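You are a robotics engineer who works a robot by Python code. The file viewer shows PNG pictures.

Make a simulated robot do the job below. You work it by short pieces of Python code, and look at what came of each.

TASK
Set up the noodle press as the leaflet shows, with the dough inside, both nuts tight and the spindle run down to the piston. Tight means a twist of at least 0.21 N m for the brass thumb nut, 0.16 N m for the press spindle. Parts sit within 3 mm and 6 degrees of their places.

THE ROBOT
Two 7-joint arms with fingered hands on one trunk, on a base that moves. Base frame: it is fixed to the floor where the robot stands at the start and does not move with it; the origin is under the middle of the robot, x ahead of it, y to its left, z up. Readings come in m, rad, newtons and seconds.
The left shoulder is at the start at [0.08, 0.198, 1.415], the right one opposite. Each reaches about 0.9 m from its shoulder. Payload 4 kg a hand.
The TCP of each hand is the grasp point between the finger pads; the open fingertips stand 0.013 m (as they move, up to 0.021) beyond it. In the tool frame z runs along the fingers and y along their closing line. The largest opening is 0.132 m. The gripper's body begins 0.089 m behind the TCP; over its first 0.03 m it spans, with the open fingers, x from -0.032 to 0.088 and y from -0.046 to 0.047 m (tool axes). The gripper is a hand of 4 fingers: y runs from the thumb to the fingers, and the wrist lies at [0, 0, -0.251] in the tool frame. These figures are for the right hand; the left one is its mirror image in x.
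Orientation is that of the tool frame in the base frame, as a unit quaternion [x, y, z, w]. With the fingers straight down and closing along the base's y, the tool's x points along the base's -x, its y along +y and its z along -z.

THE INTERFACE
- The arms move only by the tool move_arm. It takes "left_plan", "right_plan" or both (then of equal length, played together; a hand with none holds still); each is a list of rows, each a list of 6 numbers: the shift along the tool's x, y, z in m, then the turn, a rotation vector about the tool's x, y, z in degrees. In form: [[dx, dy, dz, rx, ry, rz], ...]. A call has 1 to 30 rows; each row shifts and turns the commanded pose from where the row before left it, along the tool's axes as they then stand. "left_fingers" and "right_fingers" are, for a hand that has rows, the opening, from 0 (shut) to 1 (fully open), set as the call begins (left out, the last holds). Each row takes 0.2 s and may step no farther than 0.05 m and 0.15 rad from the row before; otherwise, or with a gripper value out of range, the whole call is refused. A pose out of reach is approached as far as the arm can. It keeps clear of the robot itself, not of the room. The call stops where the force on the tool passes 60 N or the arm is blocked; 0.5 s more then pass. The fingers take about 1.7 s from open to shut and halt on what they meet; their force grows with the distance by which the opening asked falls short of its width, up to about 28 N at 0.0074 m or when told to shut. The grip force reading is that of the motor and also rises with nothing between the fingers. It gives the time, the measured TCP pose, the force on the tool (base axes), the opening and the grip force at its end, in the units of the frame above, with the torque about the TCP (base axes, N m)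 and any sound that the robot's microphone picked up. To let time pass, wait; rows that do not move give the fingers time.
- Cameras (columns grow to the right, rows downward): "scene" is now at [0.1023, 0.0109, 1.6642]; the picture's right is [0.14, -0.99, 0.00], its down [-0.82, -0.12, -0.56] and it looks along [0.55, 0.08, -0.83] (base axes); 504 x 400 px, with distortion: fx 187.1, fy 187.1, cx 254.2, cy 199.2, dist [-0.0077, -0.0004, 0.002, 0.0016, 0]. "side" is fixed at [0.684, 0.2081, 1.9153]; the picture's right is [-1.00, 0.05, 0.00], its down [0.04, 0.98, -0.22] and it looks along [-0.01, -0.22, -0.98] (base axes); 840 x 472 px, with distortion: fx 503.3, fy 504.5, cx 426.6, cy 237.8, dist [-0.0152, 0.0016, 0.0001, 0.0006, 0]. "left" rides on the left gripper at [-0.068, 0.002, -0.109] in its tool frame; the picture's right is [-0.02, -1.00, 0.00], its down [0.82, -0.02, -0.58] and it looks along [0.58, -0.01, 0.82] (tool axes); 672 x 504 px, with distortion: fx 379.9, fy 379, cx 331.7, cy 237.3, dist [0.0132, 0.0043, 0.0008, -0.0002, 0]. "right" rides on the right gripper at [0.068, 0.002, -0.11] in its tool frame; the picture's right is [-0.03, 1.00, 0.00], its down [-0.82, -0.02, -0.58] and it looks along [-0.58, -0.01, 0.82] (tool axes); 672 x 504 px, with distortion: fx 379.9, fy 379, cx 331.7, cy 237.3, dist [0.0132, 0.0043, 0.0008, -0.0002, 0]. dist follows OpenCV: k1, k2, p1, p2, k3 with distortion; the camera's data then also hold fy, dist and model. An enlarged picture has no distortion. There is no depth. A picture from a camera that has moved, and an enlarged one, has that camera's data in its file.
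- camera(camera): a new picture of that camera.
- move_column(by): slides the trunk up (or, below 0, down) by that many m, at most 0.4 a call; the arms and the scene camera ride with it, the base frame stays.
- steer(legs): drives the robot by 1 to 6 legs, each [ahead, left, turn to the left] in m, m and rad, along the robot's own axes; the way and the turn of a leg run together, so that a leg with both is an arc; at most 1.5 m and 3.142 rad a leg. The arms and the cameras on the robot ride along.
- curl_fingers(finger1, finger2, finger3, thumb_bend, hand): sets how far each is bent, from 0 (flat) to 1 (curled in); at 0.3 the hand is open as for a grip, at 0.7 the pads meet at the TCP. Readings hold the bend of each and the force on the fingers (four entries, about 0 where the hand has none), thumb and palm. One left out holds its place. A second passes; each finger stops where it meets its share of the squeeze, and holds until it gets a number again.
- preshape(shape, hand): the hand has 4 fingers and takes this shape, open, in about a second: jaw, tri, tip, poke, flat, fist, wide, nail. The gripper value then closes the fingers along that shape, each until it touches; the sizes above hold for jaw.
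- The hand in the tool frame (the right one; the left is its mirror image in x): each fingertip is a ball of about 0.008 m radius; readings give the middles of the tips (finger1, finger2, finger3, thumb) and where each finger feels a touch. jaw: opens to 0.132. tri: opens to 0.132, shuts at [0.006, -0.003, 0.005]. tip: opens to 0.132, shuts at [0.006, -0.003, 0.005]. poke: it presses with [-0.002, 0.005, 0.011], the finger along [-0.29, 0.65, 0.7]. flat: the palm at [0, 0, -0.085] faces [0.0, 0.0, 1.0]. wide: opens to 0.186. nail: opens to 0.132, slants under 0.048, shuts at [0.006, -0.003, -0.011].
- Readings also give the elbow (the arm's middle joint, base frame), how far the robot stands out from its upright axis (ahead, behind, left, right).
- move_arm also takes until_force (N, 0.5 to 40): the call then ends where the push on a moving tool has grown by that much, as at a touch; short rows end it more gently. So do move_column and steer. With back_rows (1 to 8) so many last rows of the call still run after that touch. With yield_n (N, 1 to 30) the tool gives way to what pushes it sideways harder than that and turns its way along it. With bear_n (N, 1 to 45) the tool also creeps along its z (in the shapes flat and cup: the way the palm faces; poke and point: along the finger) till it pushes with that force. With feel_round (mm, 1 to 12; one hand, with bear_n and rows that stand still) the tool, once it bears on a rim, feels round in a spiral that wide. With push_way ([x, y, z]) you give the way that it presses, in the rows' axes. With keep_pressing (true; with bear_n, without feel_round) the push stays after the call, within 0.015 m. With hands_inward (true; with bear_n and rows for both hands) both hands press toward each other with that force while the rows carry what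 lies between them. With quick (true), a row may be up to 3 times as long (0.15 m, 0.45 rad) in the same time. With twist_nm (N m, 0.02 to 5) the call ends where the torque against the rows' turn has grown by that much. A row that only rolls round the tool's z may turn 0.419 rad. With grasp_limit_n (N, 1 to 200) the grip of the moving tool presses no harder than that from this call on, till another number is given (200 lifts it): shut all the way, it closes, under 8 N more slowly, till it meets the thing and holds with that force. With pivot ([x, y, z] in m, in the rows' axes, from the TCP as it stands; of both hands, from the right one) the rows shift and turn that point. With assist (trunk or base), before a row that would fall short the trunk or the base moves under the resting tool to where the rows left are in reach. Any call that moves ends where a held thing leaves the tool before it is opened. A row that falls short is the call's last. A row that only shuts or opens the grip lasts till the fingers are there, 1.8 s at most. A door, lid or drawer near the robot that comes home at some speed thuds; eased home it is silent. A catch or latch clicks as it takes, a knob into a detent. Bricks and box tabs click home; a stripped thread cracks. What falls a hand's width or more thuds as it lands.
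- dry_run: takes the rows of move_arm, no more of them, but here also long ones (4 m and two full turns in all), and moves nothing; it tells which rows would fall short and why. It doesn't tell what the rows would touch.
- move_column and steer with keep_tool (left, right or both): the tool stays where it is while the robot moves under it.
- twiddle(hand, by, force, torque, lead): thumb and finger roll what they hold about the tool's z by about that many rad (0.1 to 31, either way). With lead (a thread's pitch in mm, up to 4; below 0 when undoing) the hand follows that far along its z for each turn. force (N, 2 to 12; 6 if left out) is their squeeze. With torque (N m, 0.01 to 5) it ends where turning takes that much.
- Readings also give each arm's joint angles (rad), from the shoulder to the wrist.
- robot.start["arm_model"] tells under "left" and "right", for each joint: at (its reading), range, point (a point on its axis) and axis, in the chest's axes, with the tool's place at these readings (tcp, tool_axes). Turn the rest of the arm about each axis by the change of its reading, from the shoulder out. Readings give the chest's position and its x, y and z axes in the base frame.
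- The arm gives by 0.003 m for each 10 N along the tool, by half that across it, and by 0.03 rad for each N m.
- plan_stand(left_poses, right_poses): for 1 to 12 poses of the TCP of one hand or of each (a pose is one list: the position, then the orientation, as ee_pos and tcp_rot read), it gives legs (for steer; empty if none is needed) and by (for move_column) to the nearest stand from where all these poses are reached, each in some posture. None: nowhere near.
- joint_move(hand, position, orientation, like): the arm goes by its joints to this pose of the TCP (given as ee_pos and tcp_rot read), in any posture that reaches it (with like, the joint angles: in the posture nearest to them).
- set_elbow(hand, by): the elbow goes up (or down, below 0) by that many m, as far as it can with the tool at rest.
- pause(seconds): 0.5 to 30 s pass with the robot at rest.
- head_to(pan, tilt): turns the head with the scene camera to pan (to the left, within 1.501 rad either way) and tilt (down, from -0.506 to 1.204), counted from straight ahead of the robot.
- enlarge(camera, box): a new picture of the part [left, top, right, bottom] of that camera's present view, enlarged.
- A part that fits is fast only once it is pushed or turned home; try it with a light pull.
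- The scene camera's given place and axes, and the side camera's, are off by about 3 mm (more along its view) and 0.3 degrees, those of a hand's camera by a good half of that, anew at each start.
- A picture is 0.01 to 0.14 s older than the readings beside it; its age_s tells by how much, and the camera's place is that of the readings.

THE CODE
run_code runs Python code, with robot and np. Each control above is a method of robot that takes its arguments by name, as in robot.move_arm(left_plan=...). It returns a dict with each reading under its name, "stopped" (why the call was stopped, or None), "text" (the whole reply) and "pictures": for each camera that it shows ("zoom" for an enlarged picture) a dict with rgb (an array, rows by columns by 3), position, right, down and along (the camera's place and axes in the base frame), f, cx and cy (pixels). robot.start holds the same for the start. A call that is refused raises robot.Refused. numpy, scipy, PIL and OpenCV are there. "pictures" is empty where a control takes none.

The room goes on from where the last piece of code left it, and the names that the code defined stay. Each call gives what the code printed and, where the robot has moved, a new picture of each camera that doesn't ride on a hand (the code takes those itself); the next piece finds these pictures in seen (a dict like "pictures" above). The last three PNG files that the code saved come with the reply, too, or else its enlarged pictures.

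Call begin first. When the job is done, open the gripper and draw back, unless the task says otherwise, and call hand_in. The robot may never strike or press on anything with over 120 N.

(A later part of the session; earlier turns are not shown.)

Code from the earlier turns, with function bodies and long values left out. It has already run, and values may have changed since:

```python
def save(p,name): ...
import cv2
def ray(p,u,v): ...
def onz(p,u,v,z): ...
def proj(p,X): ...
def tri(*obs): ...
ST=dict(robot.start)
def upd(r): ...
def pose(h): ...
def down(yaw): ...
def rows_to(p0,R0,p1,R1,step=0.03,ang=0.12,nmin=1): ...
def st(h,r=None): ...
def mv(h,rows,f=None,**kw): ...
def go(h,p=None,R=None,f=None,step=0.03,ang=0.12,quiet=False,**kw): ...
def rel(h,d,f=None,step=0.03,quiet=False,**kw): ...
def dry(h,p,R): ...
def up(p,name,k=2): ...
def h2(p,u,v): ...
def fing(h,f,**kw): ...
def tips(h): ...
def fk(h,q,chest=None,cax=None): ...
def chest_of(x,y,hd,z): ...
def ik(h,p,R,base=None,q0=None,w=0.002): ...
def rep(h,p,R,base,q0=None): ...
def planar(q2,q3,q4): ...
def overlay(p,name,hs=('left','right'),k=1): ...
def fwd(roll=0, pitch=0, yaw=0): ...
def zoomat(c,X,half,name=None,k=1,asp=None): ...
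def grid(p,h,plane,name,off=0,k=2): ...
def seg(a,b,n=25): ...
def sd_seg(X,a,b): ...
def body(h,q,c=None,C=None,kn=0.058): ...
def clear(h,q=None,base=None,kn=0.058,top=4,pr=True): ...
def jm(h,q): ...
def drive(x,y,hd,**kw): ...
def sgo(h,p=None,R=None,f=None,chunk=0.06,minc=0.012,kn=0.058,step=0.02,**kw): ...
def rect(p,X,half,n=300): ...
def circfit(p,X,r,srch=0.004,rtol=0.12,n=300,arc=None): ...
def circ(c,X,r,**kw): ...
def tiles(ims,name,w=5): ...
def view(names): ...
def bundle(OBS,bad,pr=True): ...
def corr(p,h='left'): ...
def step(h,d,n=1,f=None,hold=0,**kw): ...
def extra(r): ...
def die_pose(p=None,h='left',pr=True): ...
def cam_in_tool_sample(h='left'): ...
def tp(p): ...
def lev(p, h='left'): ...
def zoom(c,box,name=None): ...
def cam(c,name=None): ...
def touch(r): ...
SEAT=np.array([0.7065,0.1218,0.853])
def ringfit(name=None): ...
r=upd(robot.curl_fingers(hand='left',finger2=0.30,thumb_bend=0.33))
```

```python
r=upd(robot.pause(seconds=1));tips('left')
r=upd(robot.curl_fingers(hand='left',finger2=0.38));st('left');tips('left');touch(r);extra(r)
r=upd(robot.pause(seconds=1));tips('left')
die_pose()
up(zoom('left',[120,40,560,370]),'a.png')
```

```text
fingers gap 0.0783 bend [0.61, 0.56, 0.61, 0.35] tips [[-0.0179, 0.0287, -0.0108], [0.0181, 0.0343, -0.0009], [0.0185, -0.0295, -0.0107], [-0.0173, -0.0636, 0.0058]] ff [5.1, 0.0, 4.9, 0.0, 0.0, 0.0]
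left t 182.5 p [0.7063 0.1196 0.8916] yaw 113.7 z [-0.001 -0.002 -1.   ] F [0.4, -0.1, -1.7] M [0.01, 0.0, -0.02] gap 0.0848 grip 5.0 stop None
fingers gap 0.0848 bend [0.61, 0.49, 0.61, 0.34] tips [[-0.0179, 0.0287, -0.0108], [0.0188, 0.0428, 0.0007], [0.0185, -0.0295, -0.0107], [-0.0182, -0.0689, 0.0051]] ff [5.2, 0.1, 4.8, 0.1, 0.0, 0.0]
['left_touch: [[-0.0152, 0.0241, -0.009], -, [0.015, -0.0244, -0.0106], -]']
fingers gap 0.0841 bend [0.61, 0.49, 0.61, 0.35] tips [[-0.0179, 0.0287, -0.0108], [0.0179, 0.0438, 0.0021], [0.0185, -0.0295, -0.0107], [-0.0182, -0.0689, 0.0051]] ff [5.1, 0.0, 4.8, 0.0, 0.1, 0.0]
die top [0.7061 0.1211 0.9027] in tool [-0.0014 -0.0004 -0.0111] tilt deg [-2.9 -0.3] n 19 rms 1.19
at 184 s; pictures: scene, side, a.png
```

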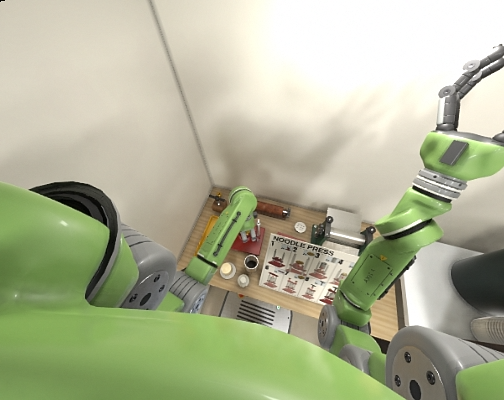

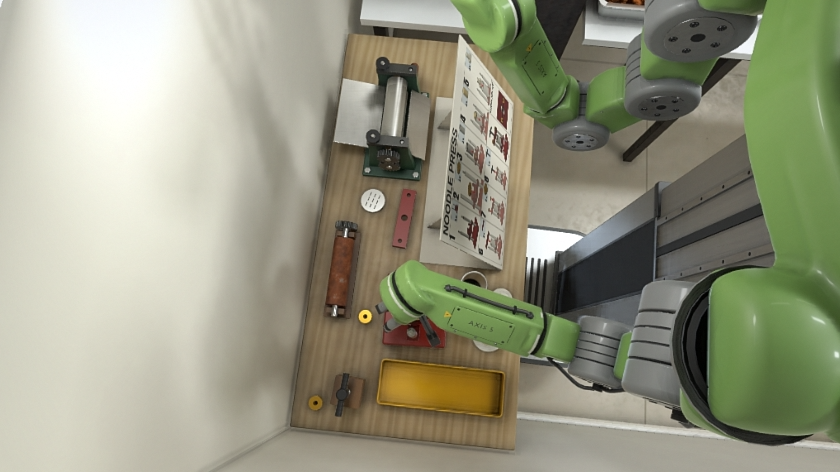

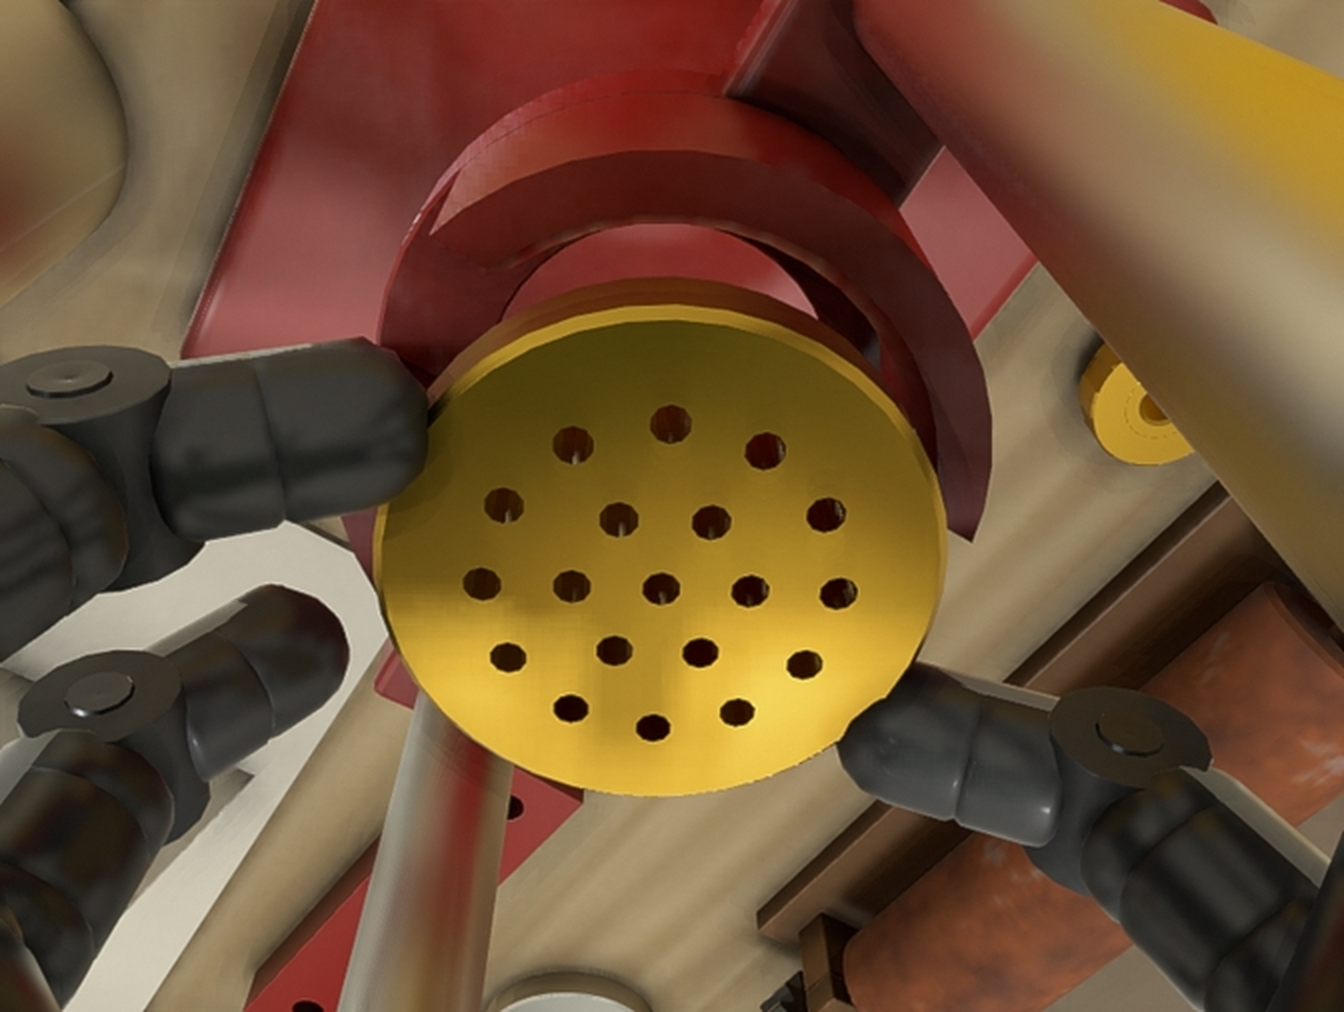

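```python
for i in range(4):
    r=upd(robot.curl_fingers(hand='left',finger2=0.38));tips('left')
    if ST['left_fingertips'][1][1]>0.054: break
touch(r);die_pose();ringfit();st('left')
up(zoom('left',[120,40,560,370]),'a.png')
```

```text
fingers gap 0.0861 bend [0.61, 0.44, 0.61, 0.35] tips [[-0.0179, 0.0287, -0.0108], [0.0176, 0.0509, 0.0032], [0.0185, -0.0295, -0.0107], [-0.018, -0.0695, 0.0055]] ff [5.3, 0.0, 4.7, 0.0, 0.0, 0.0]
fingers gap 0.0886 bend [0.61, 0.4, 0.61, 0.34] tips [[-0.0179, 0.0287, -0.0108], [0.0184, 0.0568, 0.0046], [0.0185, -0.0295, -0.0107], [-0.0183, -0.0724, 0.0047]] ff [5.2, 0.0, 4.8, 0.0, 0.1, 0.0]
['left_touch: [[-0.0147, 0.0234, -0.009], -, [0.0152, -0.0244, -0.0107], -]']
die top [0.7061 0.1211 0.9027] in tool [-0.0014 -0.0004 -0.0111] tilt deg [-2.9 -0.3] n 19 rms 1.23
ring [0.7065 0.1204 0.881 ] 0.0389 ring-tcp [0.0002 0.0008]
left t 185.4 p [0.7063 0.1196 0.8916] yaw 113.7 z [-0.001 -0.002 -1.   ] F [0.2, -0.3, -1.2] M [-0.02, 0.02, -0.02] gap 0.0886 grip 4.8 stop None
at 185 s; pictures: scene, side, a.png
```

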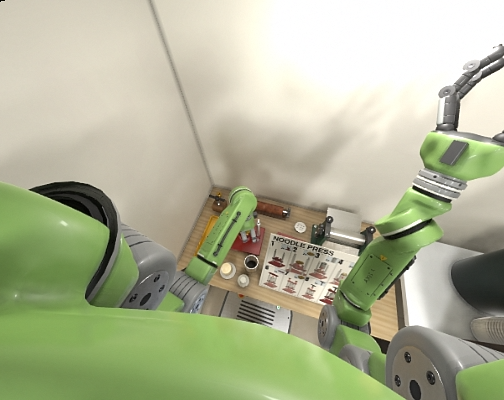

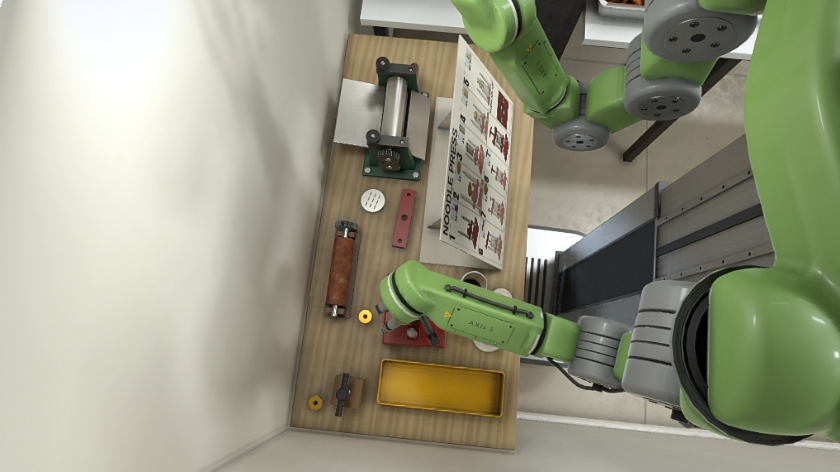

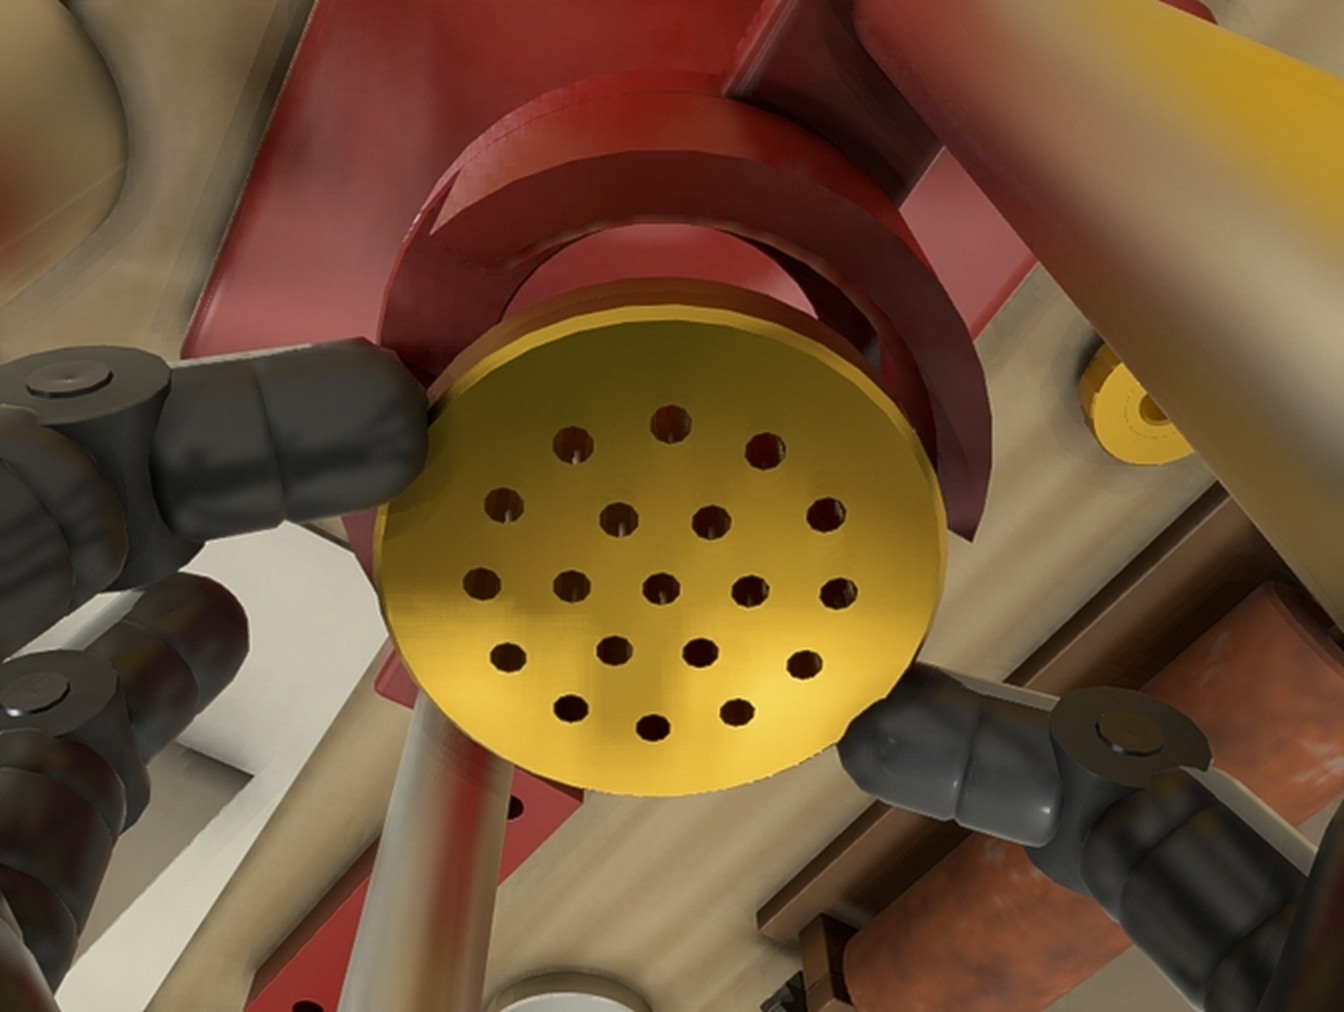

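```python
r=step('left',[0,0,-0.02],n=14,until_force=2.5);touch(r);die_pose();ringfit();clear('left',kn=0.06)
up(zoom('left',[120,40,560,370]),'a.png')
```

```text
left t 188.5 p [0.7071 0.12   0.8724] yaw 113.7 z [-0.003 -0.001 -1.   ] F [-0.3, 0.8, -2.0] M [0.03, -0.01, -0.02] gap 0.0886 grip 4.5 stop None
['left_touch: [[-0.0154, 0.0237, -0.0089], -, [0.0157, -0.0237, -0.0099], -]']
die top [0.7069 0.1216 0.8837] in tool [-0.0015 -0.0004 -0.0113] tilt deg [-2.7 -0.5] n 19 rms 1.18
ring [0.7071 0.1205 0.881 ] 0.039 ring-tcp [0.     0.0005]
  q [-0.18 -0.62  0.93  1.33  0.67 -2.01 -1.71] pitch -4 chest z 1.4249 [(0.006, 'palm', 'postR'), (0.008, 'box', 'postR'), (0.01, 'palm', 'postL'), (0.01, 'palm', 'studR')]
at 189 s; pictures: scene, side, a.png
```

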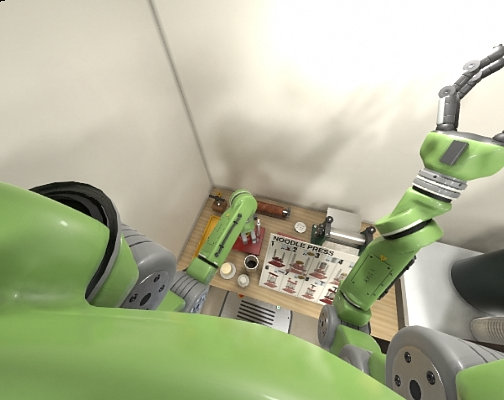

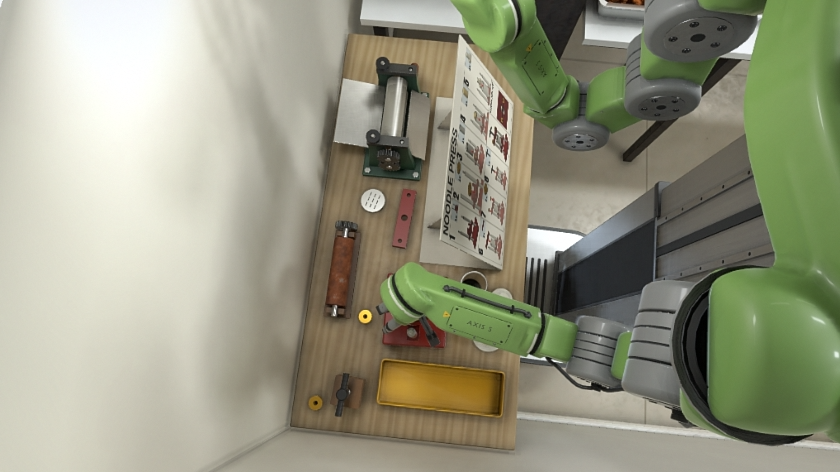

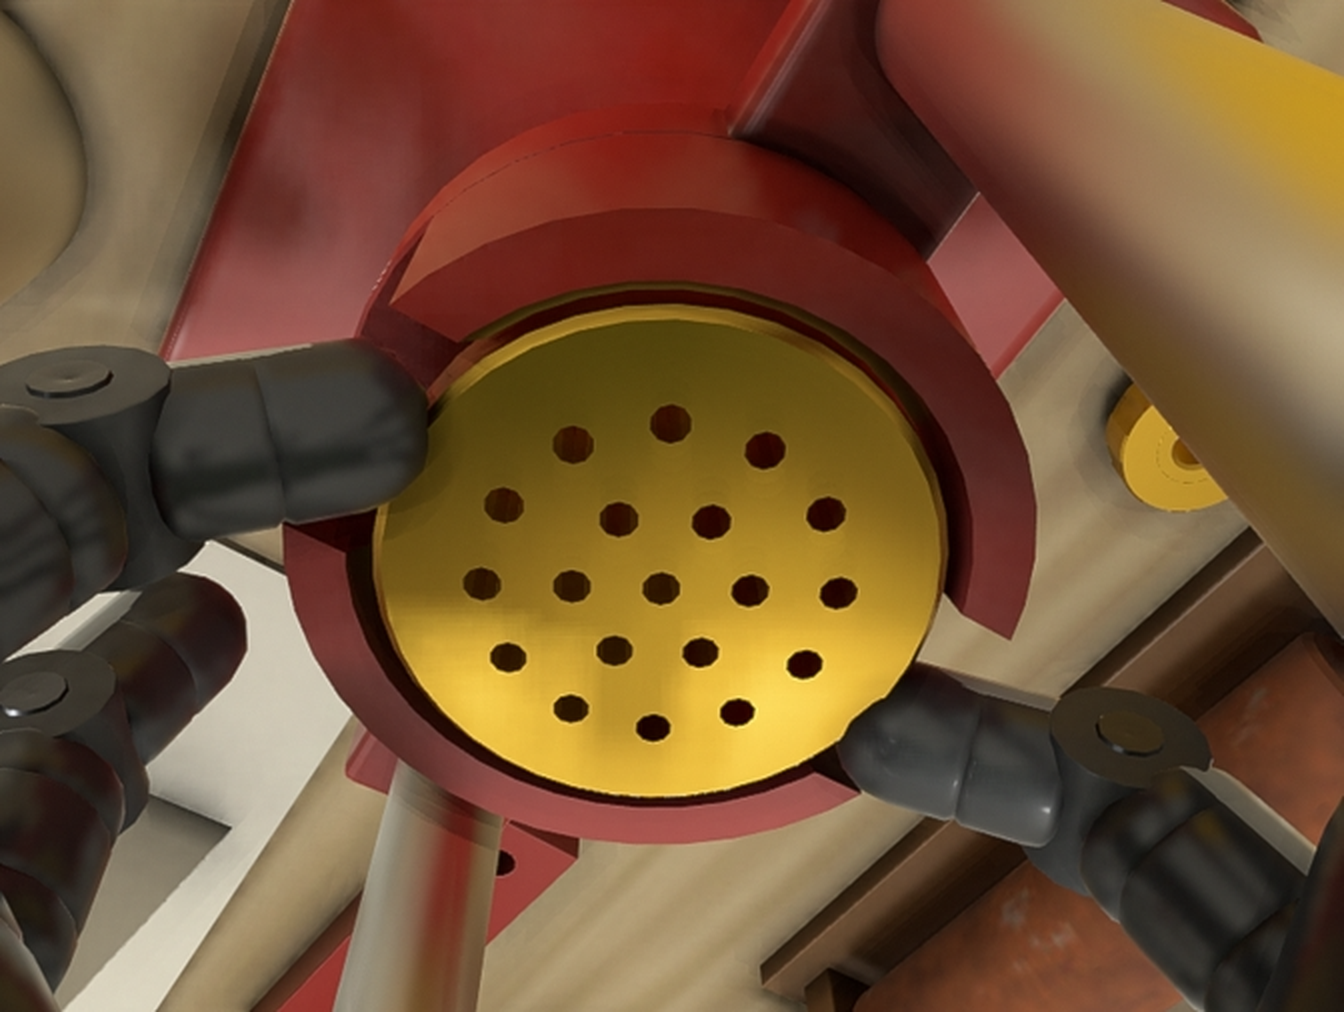

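```python
r=step('left',[0,0,-0.026],n=20,until_force=2.5);touch(r);extra(r)
r=upd(robot.pause(seconds=0.6));st('left');touch(r);tips('left')
die_pose();ringfit();clear('left',kn=0.06)
up(zoom('left',[120,40,560,370]),'a.png')
```

```text
left t 192.3 p [0.7066 0.1186 0.8543] yaw 113.7 z [-0.001 -0.002 -1.   ] F [-0.1, -0.3, -1.7] M [-0.02, 0.0, -0.05] gap 0.0888 grip 5.2 stop stopped in row 16 (left hand): the force on the tool changed by as much as was asked; the commanded pose now lies on the row's line, as far along as the tool got
['left_touch: [[-0.0158, 0.024, -0.0085], -, [0.0149, -0.0237, -0.0115], -]']
   > left joints allow a turn about the tool's z of: [1.222, -4.887]
   > stopped in row 16 (left hand): the force on the tool changed by as much as was asked; the commanded pose now lies on the row's line, as far along as the tool got
left t 192.9 p [0.7066 0.1186 0.8543] yaw 113.7 z [-0.001 -0.002 -1.   ] F [-0.6, -0.1, -1.8] M [0.01, -0.03, 0.01] gap 0.0887 grip 5.2 stop None
['left_touch: [[-0.0153, 0.0245, -0.0093], -, [0.0148, -0.0236, -0.0109], -]']
fingers gap 0.0887 bend [0.61, 0.4, 0.62, 0.34] tips [[-0.0179, 0.0287, -0.0108], [0.0184, 0.0568, 0.0046], [0.0185, -0.0295, -0.0107], [-0.0183, -0.0724, 0.0047]] ff [5.4, 0.0, 5.3, 0.1, 0.1, 0.0]
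die top [0.7063 0.12   0.8659] in tool [-0.0014 -0.0003 -0.0116] tilt deg [-0.6 -0.4] n 19 rms 1.04
ring [0.7062 0.1188 0.881 ] 0.0393 ring-tcp [-0.0004  0.0002]
  q [-0.18 -0.59  0.88  1.31  0.64 -1.95 -1.74] pitch -1 chest z 1.4249 [(0.006, 'palm', 'postR'), (0.009, 'box', 'postR'), (0.011, 'palm', 'postL'), (0.012, 'f-1+1', 'postR')]
at 193 s; pictures: scene, side, a.png
```

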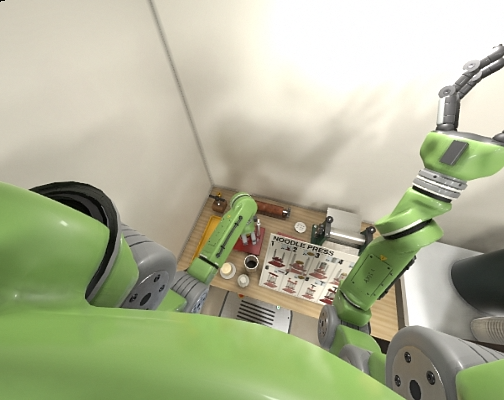

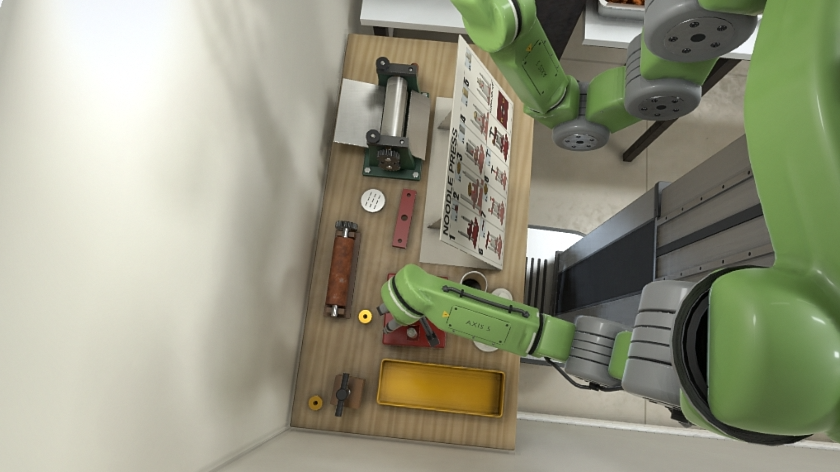

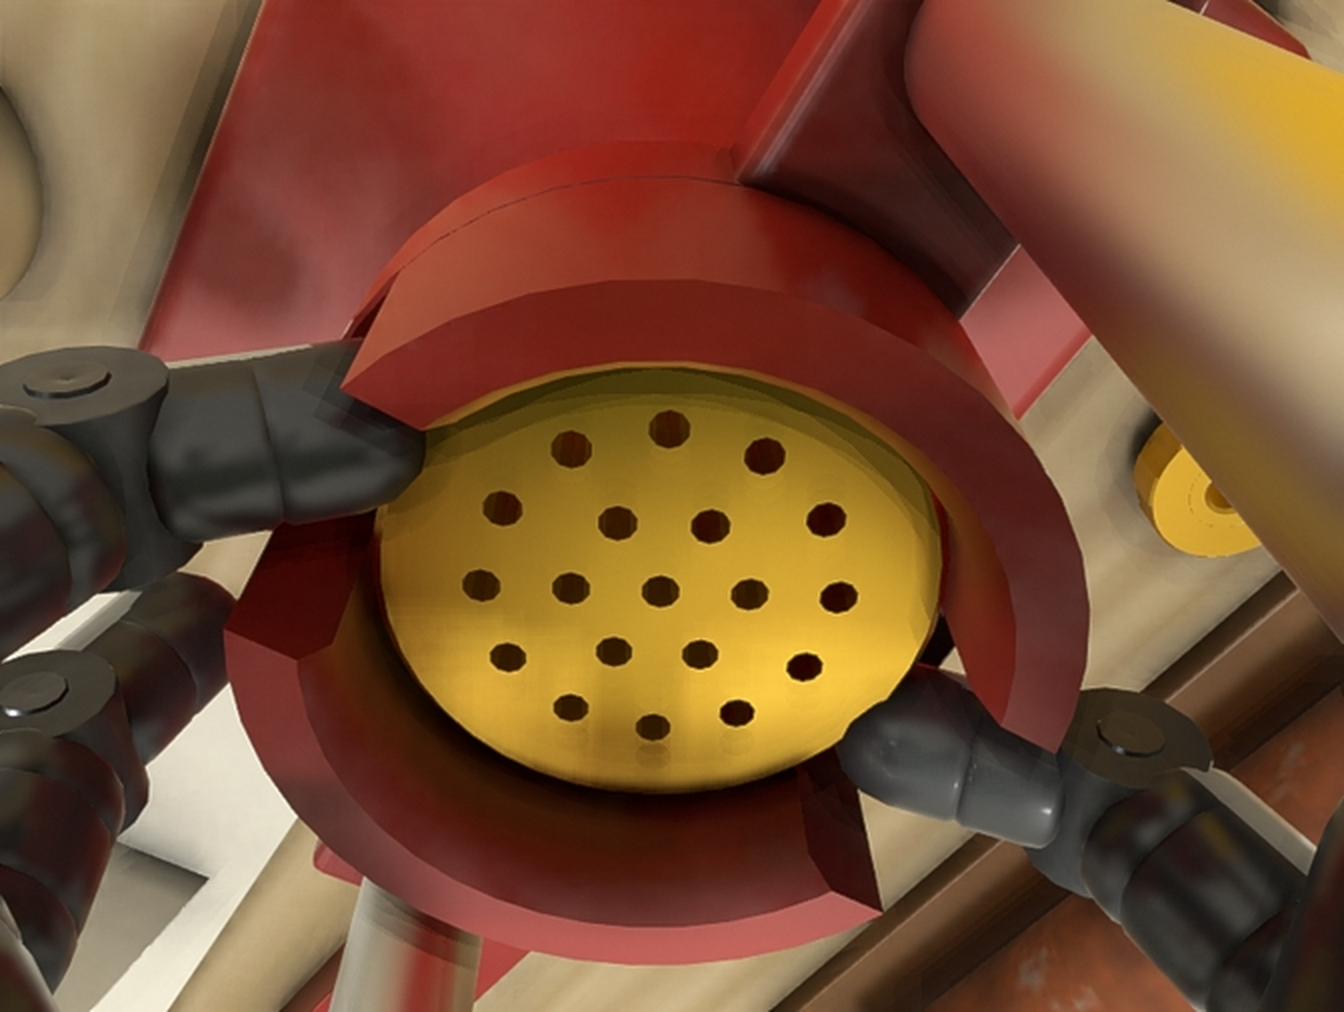

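```python
step('left',[0,0,-0.001],hold=2)
r=upd(robot.curl_fingers(hand='left',finger1=0.42,finger3=0.42));st('left');tips('left');touch(r);extra(r)
r=upd(robot.pause(seconds=0.7));st('left');tips('left');touch(r)
die_pose();ringfit()
up(zoom('left',[120,40,560,370]),'a.png')
```

```text
left t 193.7 p [0.7064 0.1192 0.8536] yaw 113.7 z [-0.001 -0.002 -1.   ] F [1.7, 0.3, 1.0] M [-0.04, -0.02, 0.04] gap 0.0887 grip 6.3 stop None
left t 195.0 p [0.7062 0.1206 0.8534] yaw 113.7 z [-0.001 -0.002 -1.   ] F [-0.2, -1.0, -0.2] M [0.0, 0.0, 0.02] gap 0.1 grip 0.0 stop None
fingers gap 0.1 bend [0.53, 0.38, 0.53, 0.34] tips [[-0.0179, 0.0394, -0.0075], [0.0182, 0.0594, 0.0049], [0.0177, -0.0405, -0.0079], [-0.0179, -0.0754, 0.0044]] ff [0.0, 0.1, 0.3, 0.0, 0.0, 0.0]
[]
left t 195.7 p [0.7069 0.1194 0.8554] yaw 113.7 z [ 0.001 -0.003 -1.   ] F [-0.7, 0.2, 6.4] M [0.02, -0.01, 0.08] gap 0.0973 grip 3.6 stop None
fingers gap 0.0973 bend [0.53, 0.38, 0.53, 0.33] tips [[-0.0179, 0.0386, -0.0043], [0.0182, 0.0594, 0.0049], [0.0184, -0.0384, -0.0045], [-0.0175, -0.073, 0.0046]] ff [3.5, 0.1, 3.2, 0.0, 0.1, 0.0]
['left_touch: [[-0.0174, 0.0339, -0.0007], -, [0.0166, -0.0329, -0.0006], -]']
die top [0.7065 0.1213 0.8653] in tool [-0.0019 -0.0003 -0.0099] tilt deg [-0.5 -0.3] n 19 rms 1.0
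ring [0.7069 0.1203 0.881 ] 0.039 ring-tcp [-0.      0.0009]
at 196 s; pictures: scene, side, a.png
```

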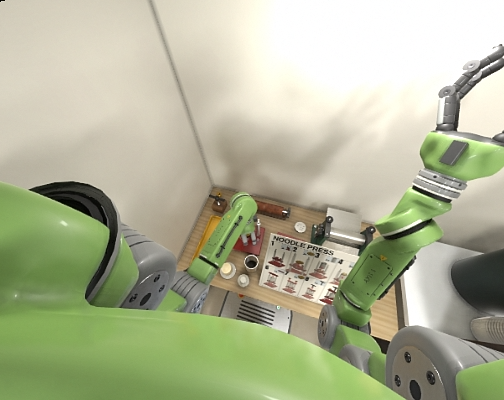

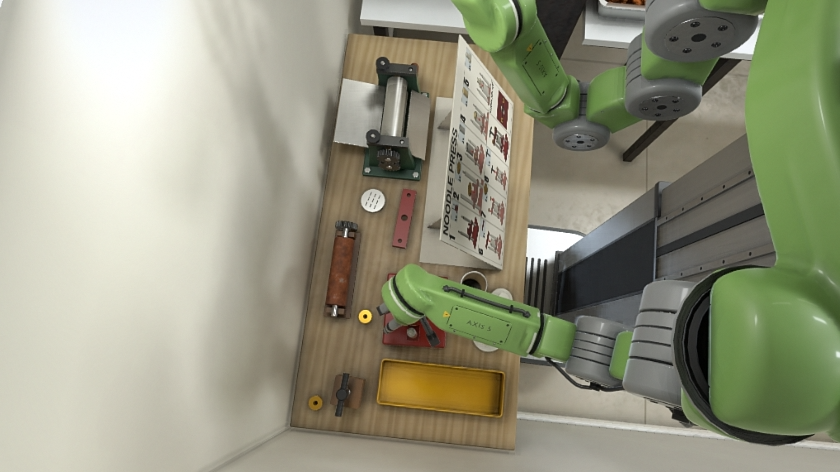

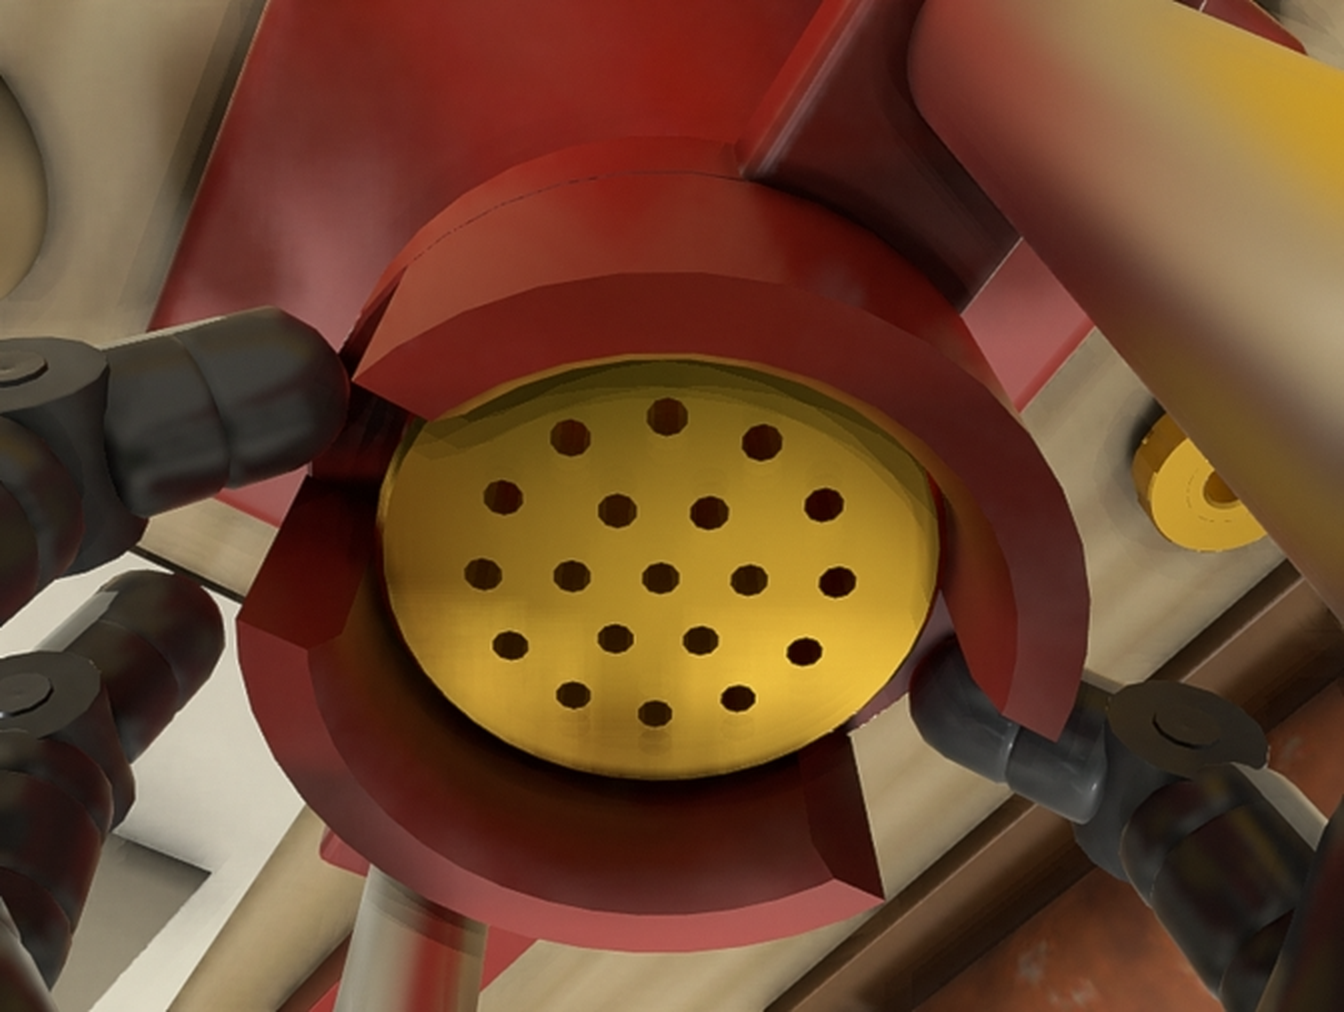

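```python
r=step('left',[0,0,0.008],n=4,hold=2);tips('left');touch(r)
r=step('left',[0,0,0.032],n=8);tips('left');touch(r);die_pose()
sgo('left',[SEAT[0],SEAT[1]-0.001,0.96],down(113.7),kn=0.06,step=0.006,minc=0.002,chunk=0.035)
sgo('left',[SEAT[0],SEAT[1],1.05],down(113.7),kn=0.06,step=0.012,minc=0.002)
cam('left','a.png')
```

```text
left t 197.7 p [0.7063 0.1201 0.8607] yaw 113.7 z [-0.001 -0.002 -1.   ] F [0.0, -0.1, 0.1] M [0.0, -0.05, -0.01] gap 0.1054 grip 0.0 stop stopped in row 6 (left hand): the held thing left the tool; the commanded pose is now the measured one
fingers gap 0.1054 bend [0.47, 0.38, 0.47, 0.33] tips [[-0.0183, 0.0475, 0.003], [0.0182, 0.0594, 0.0049], [0.0178, -0.0475, 0.0027], [-0.0175, -0.073, 0.0046]] ff [0.1, 0.1, 0.1, 0.1, 0.1, 0.0]
[]
left t 199.6 p [0.7054 0.1215 0.8921] yaw 113.7 z [-0.001 -0.002 -1.   ] F [0.0, -0.3, 0.2] M [0.0, 0.0, 0.03] gap 0.11 grip 0.1 stop None
fingers gap 0.11 bend [0.42, 0.38, 0.42, 0.34] tips [[-0.018, 0.0538, 0.0051], [0.0182, 0.0594, 0.0049], [0.0182, -0.0534, 0.0048], [-0.0172, -0.0701, 0.0051]] ff [0.1, 0.0, 0.1, 0.0, 0.1, 0.0]
[]
die top [0.7063 0.1218 0.8644] in tool [ 0.     -0.001   0.0277] tilt deg [-0.1 -0.1] n 19 rms 0.11
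left t 202.7 p [0.7062 0.1191 0.9609] yaw 113.7 z [-0.001 -0.002 -1.   ] F [0.0, 0.2, 1.0] M [0.01, -0.02, -0.02] gap 0.1101 grip 0.1 stop None
  q [-0.18 -0.75  1.2   1.39  0.86 -2.32 -1.52] pitch -15 chest z 1.4244 [(0.02, 'g-1+1', 'postR'), (0.024, 'g+1-1', 'postL'), (0.025, 'f-1+1', 'studR'), (0.025, 'g-1+1', 'studR')]
left t 205.1 p [0.7079 0.1205 1.0513] yaw 113.8 z [-0.002  0.008 -1.   ] F [-0.5, 0.2, -0.6] M [0.01, 0.03, -0.02] gap 0.1101 grip 0.2 stop None
  q [-0.18 -0.89  1.57  1.32  1.11 -2.66 -1.26] pitch -24 chest z 1.4242 [(0.052, 'g-1+1', 'studR'), (0.054, 'g+1-1', 'studL'), (0.074, 'g-1+1', 'leaflet'), (0.075, 'g+1+1', 'studR')]
at 205 s; pictures: scene, side, a.png
```

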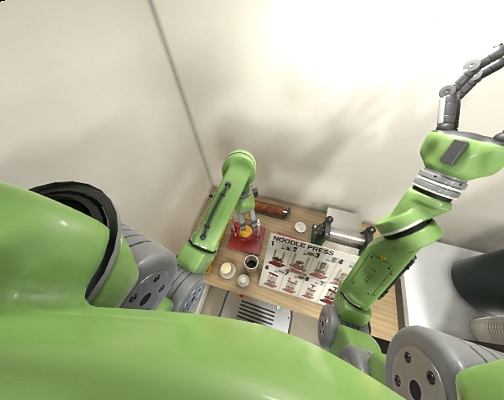

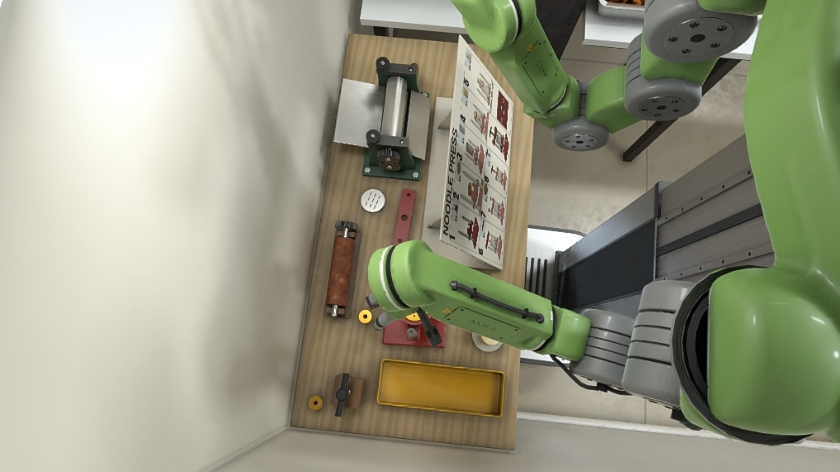

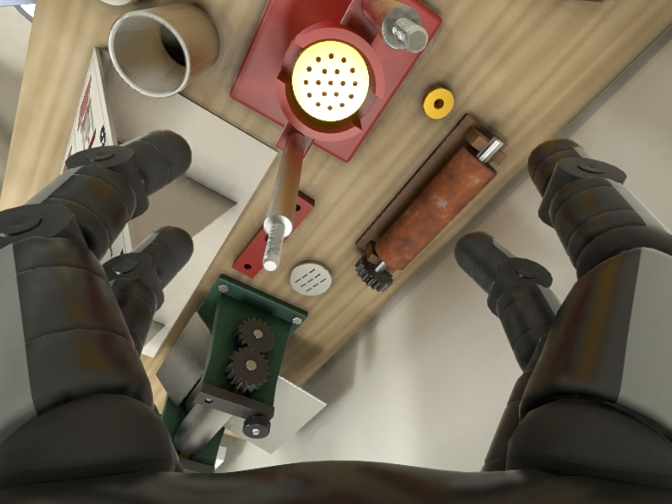

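```python
upd(robot.preshape(shape='jaw',hand='left'))
sgo('left',[0.7065,0.13,1.06],down(95),kn=0.075)
drive(0.18,0.045,-10)
st('left');clear('left')
sgo('left',[0.555,0.09,1.02],down(84),kn=0.075)
cam('left','a.png')
upd(robot.head_to(pan=0.3,tilt=1.05))
```

```text
left t 207.0 p [0.7053 0.1313 1.0597] yaw 94.9 z [ 0.006 -0.003 -1.   ] F [-0.3, -0.6, -0.1] M [-0.02, 0.0, 0.03] gap 0.1317 grip 0.1 stop None
  q [-0.15 -0.89  1.54  1.39  1.19 -2.74 -1.54] pitch -27 chest z 1.4243 [(0.075, 'g+1-1', 'studL'), (0.081, 'g-1+1', 'studR'), (0.09, 'g+1+1', 'studL'), (0.092, 'g-1-1', 'studL')]
base [0.1776, 0.0465, -0.172] None
left t 208.9 p [0.5652 0.1374 1.0611] yaw 94.8 z [ 0.008  0.    -1.   ] F [-0.4, -0.1, 0.4] M [0.04, -0.01, -0.02] gap 0.1317 grip 0.1 stop None
  q [-0.15 -0.89  1.54  1.38  1.19 -2.75 -1.54] pitch -27 chest z 1.4241 [(0.106, 'g+1-1', 'studL'), (0.106, 'g-1-1', 'studR'), (0.114, 'g-1-1', 'studL'), (0.116, 'g-1-1', 'leaflet')]
left t 210.5 p [0.5553 0.0892 1.0215] yaw 84.0 z [-0.003 -0.008 -1.   ] F [0.3, 0.1, -0.5] M [0.02, 0.01, 0.03] gap 0.1317 grip 0.1 stop None
  q [-0.3  -0.8   1.37  1.4   1.06 -2.59 -1.71] pitch -23 chest z 1.4245 [(0.052, 'g-1-1', 'leaflet'), (0.067, 'f-1-1', 'leaflet'), (0.07, 'g-1-1', 'studR'), (0.075, 'g+1-1', 'studR')]
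at 212 s; pictures: scene, side, a.png
```

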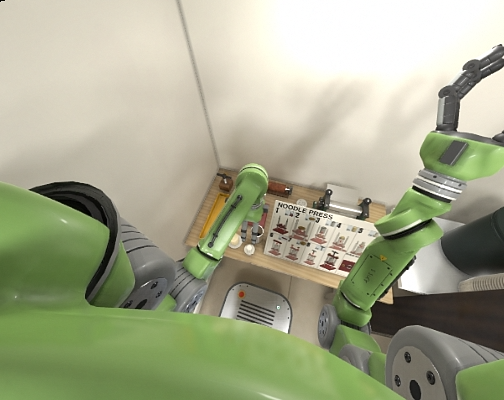

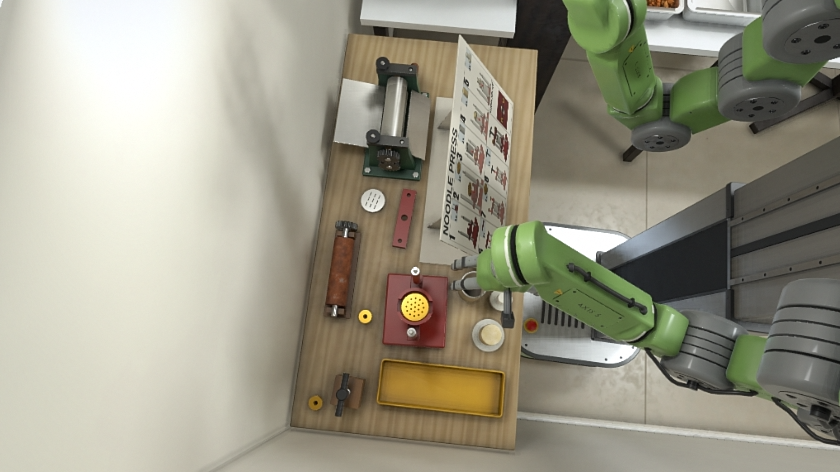

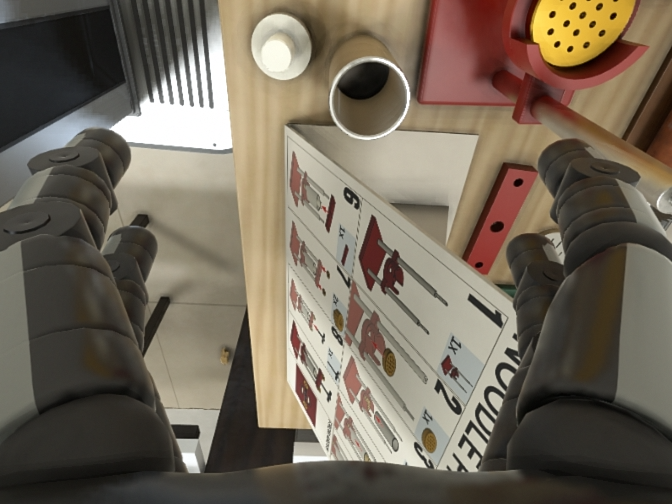

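```python
FE={'barrel':([0.5785,0.079,0.851],0.0265),'stem':([0.511,0.1055,0.806],0.011),'disc':([0.511,0.1055,0.775],0.025),'dough':([0.546,0.184,0.824],0.023)}
OBS2=[];TL=[]
def view2(FE,OB,**kw):
    t,R=pose('left')
    for n,(X,r) in FE.items():
        o=circ('left',X,r,**kw)
        if o is None: continue
        Y,rr,im,z=o;cv2.putText(im,'%d %s'%(len(OB),n),(3,14),0,0.5,(255,255,255),1);TL.append(im)
        OB.append(dict(n=n,Y=Y,r=rr,o=np.array(z['position'])));print(len(OB)-1,n,Y,round(rr,4))
def solve(OB,bad=()):
    out={}
    for n in sorted({o['n'] for o in OB}):
        A=np.zeros((3,3));b=np.zeros(3);us=[o for i,o in enumerate(OB) if o['n']==n and i not in bad]
        if len(us)<2: continue
        for o in us:
            d=o['Y']-o['o'];d/=np.linalg.norm(d);M=np.eye(3)-np.outer(d,d);A+=M;b+=M@o['o']
        X=np.linalg.solve(A,b);out[n]=X
        print(n,X,'r',np.round([o['r']*(o['o'][2]-X[2])/(o['o'][2]-o['Y'][2]) for o in us],4))
    return out
view2(FE,OBS2)
sgo('left',[0.555,0.20,0.96],down(84),kn=0.075);view2(FE,OBS2);cam('left','b.png')
sgo('left',[0.53,0.15,0.96],down(150),kn=0.075);view2(FE,OBS2);cam('left','c.png')
tiles(TL,'a.png',4);P2=solve(OBS2)
```

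```text
0 barrel [0.5805 0.0777 0.851 ] 0.0272
1 stem [0.5122 0.1051 0.806 ] 0.0112
2 disc [0.5127 0.1058 0.775 ] 0.0252
left t 214.6 p [0.5548 0.2016 0.9616] yaw 83.8 z [ 0.001 -0.004 -1.   ] F [0.5, -0.3, -0.5] M [-0.03, 0.0, -0.04] gap 0.1317 grip 0.0 stop None
  q [ 0.08 -0.77  1.04  1.62  0.92 -2.41 -2.23] pitch -18 chest z 1.4249 [(0.073, 'f-1-1', 'studL'), (0.073, 'g-1-1', 'studL'), (0.074, 'f-1-1', 'postL'), (0.074, 'g-1-1', 'postL')]
3 barrel [0.5797 0.0755 0.851 ] 0.0273
4 stem [0.5112 0.1036 0.806 ] 0.0123
5 disc [0.5116 0.1053 0.775 ] 0.0253
6 dough [0.5462 0.1839 0.824 ] 0.0218
left t 217.3 p [0.5309 0.1492 0.9606] yaw 150.2 z [ 0.001 -0.002 -1.   ] F [0.4, 0.4, -1.3] M [0.0, -0.01, 0.0] gap 0.1317 grip 0.0 stop None
  q [-0.15 -0.97  1.26  1.5   0.8  -2.24 -0.97] pitch -13 chest z 1.4249 [(0.105, 'g-1+1', 'leaflet'), (0.118, 'g-1-1', 'postL'), (0.12, 'f-1-1', 'postL'), (0.12, 'f-1-1', 'studL')]
7 barrel [0.5822 0.0767 0.851 ] 0.0273
8 stem [0.5138 0.1044 0.806 ] 0.0113
9 disc [0.5131 0.1054 0.775 ] 0.0253
10 dough [0.5476 0.184  0.824 ] 0.0218
barrel [0.5798 0.0789 0.8552] r [0.0268 0.0268 0.0268]
disc [0.5125 0.1061 0.7769] r [0.0251 0.0251 0.0251]
dough [0.5466 0.1843 0.8261] r [0.0216 0.0216]
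stem [0.5126 0.106  0.8106] r [0.0111 0.0121 0.0111]
at 217 s; pictures: scene, side, b.png, c.png, a.png
```

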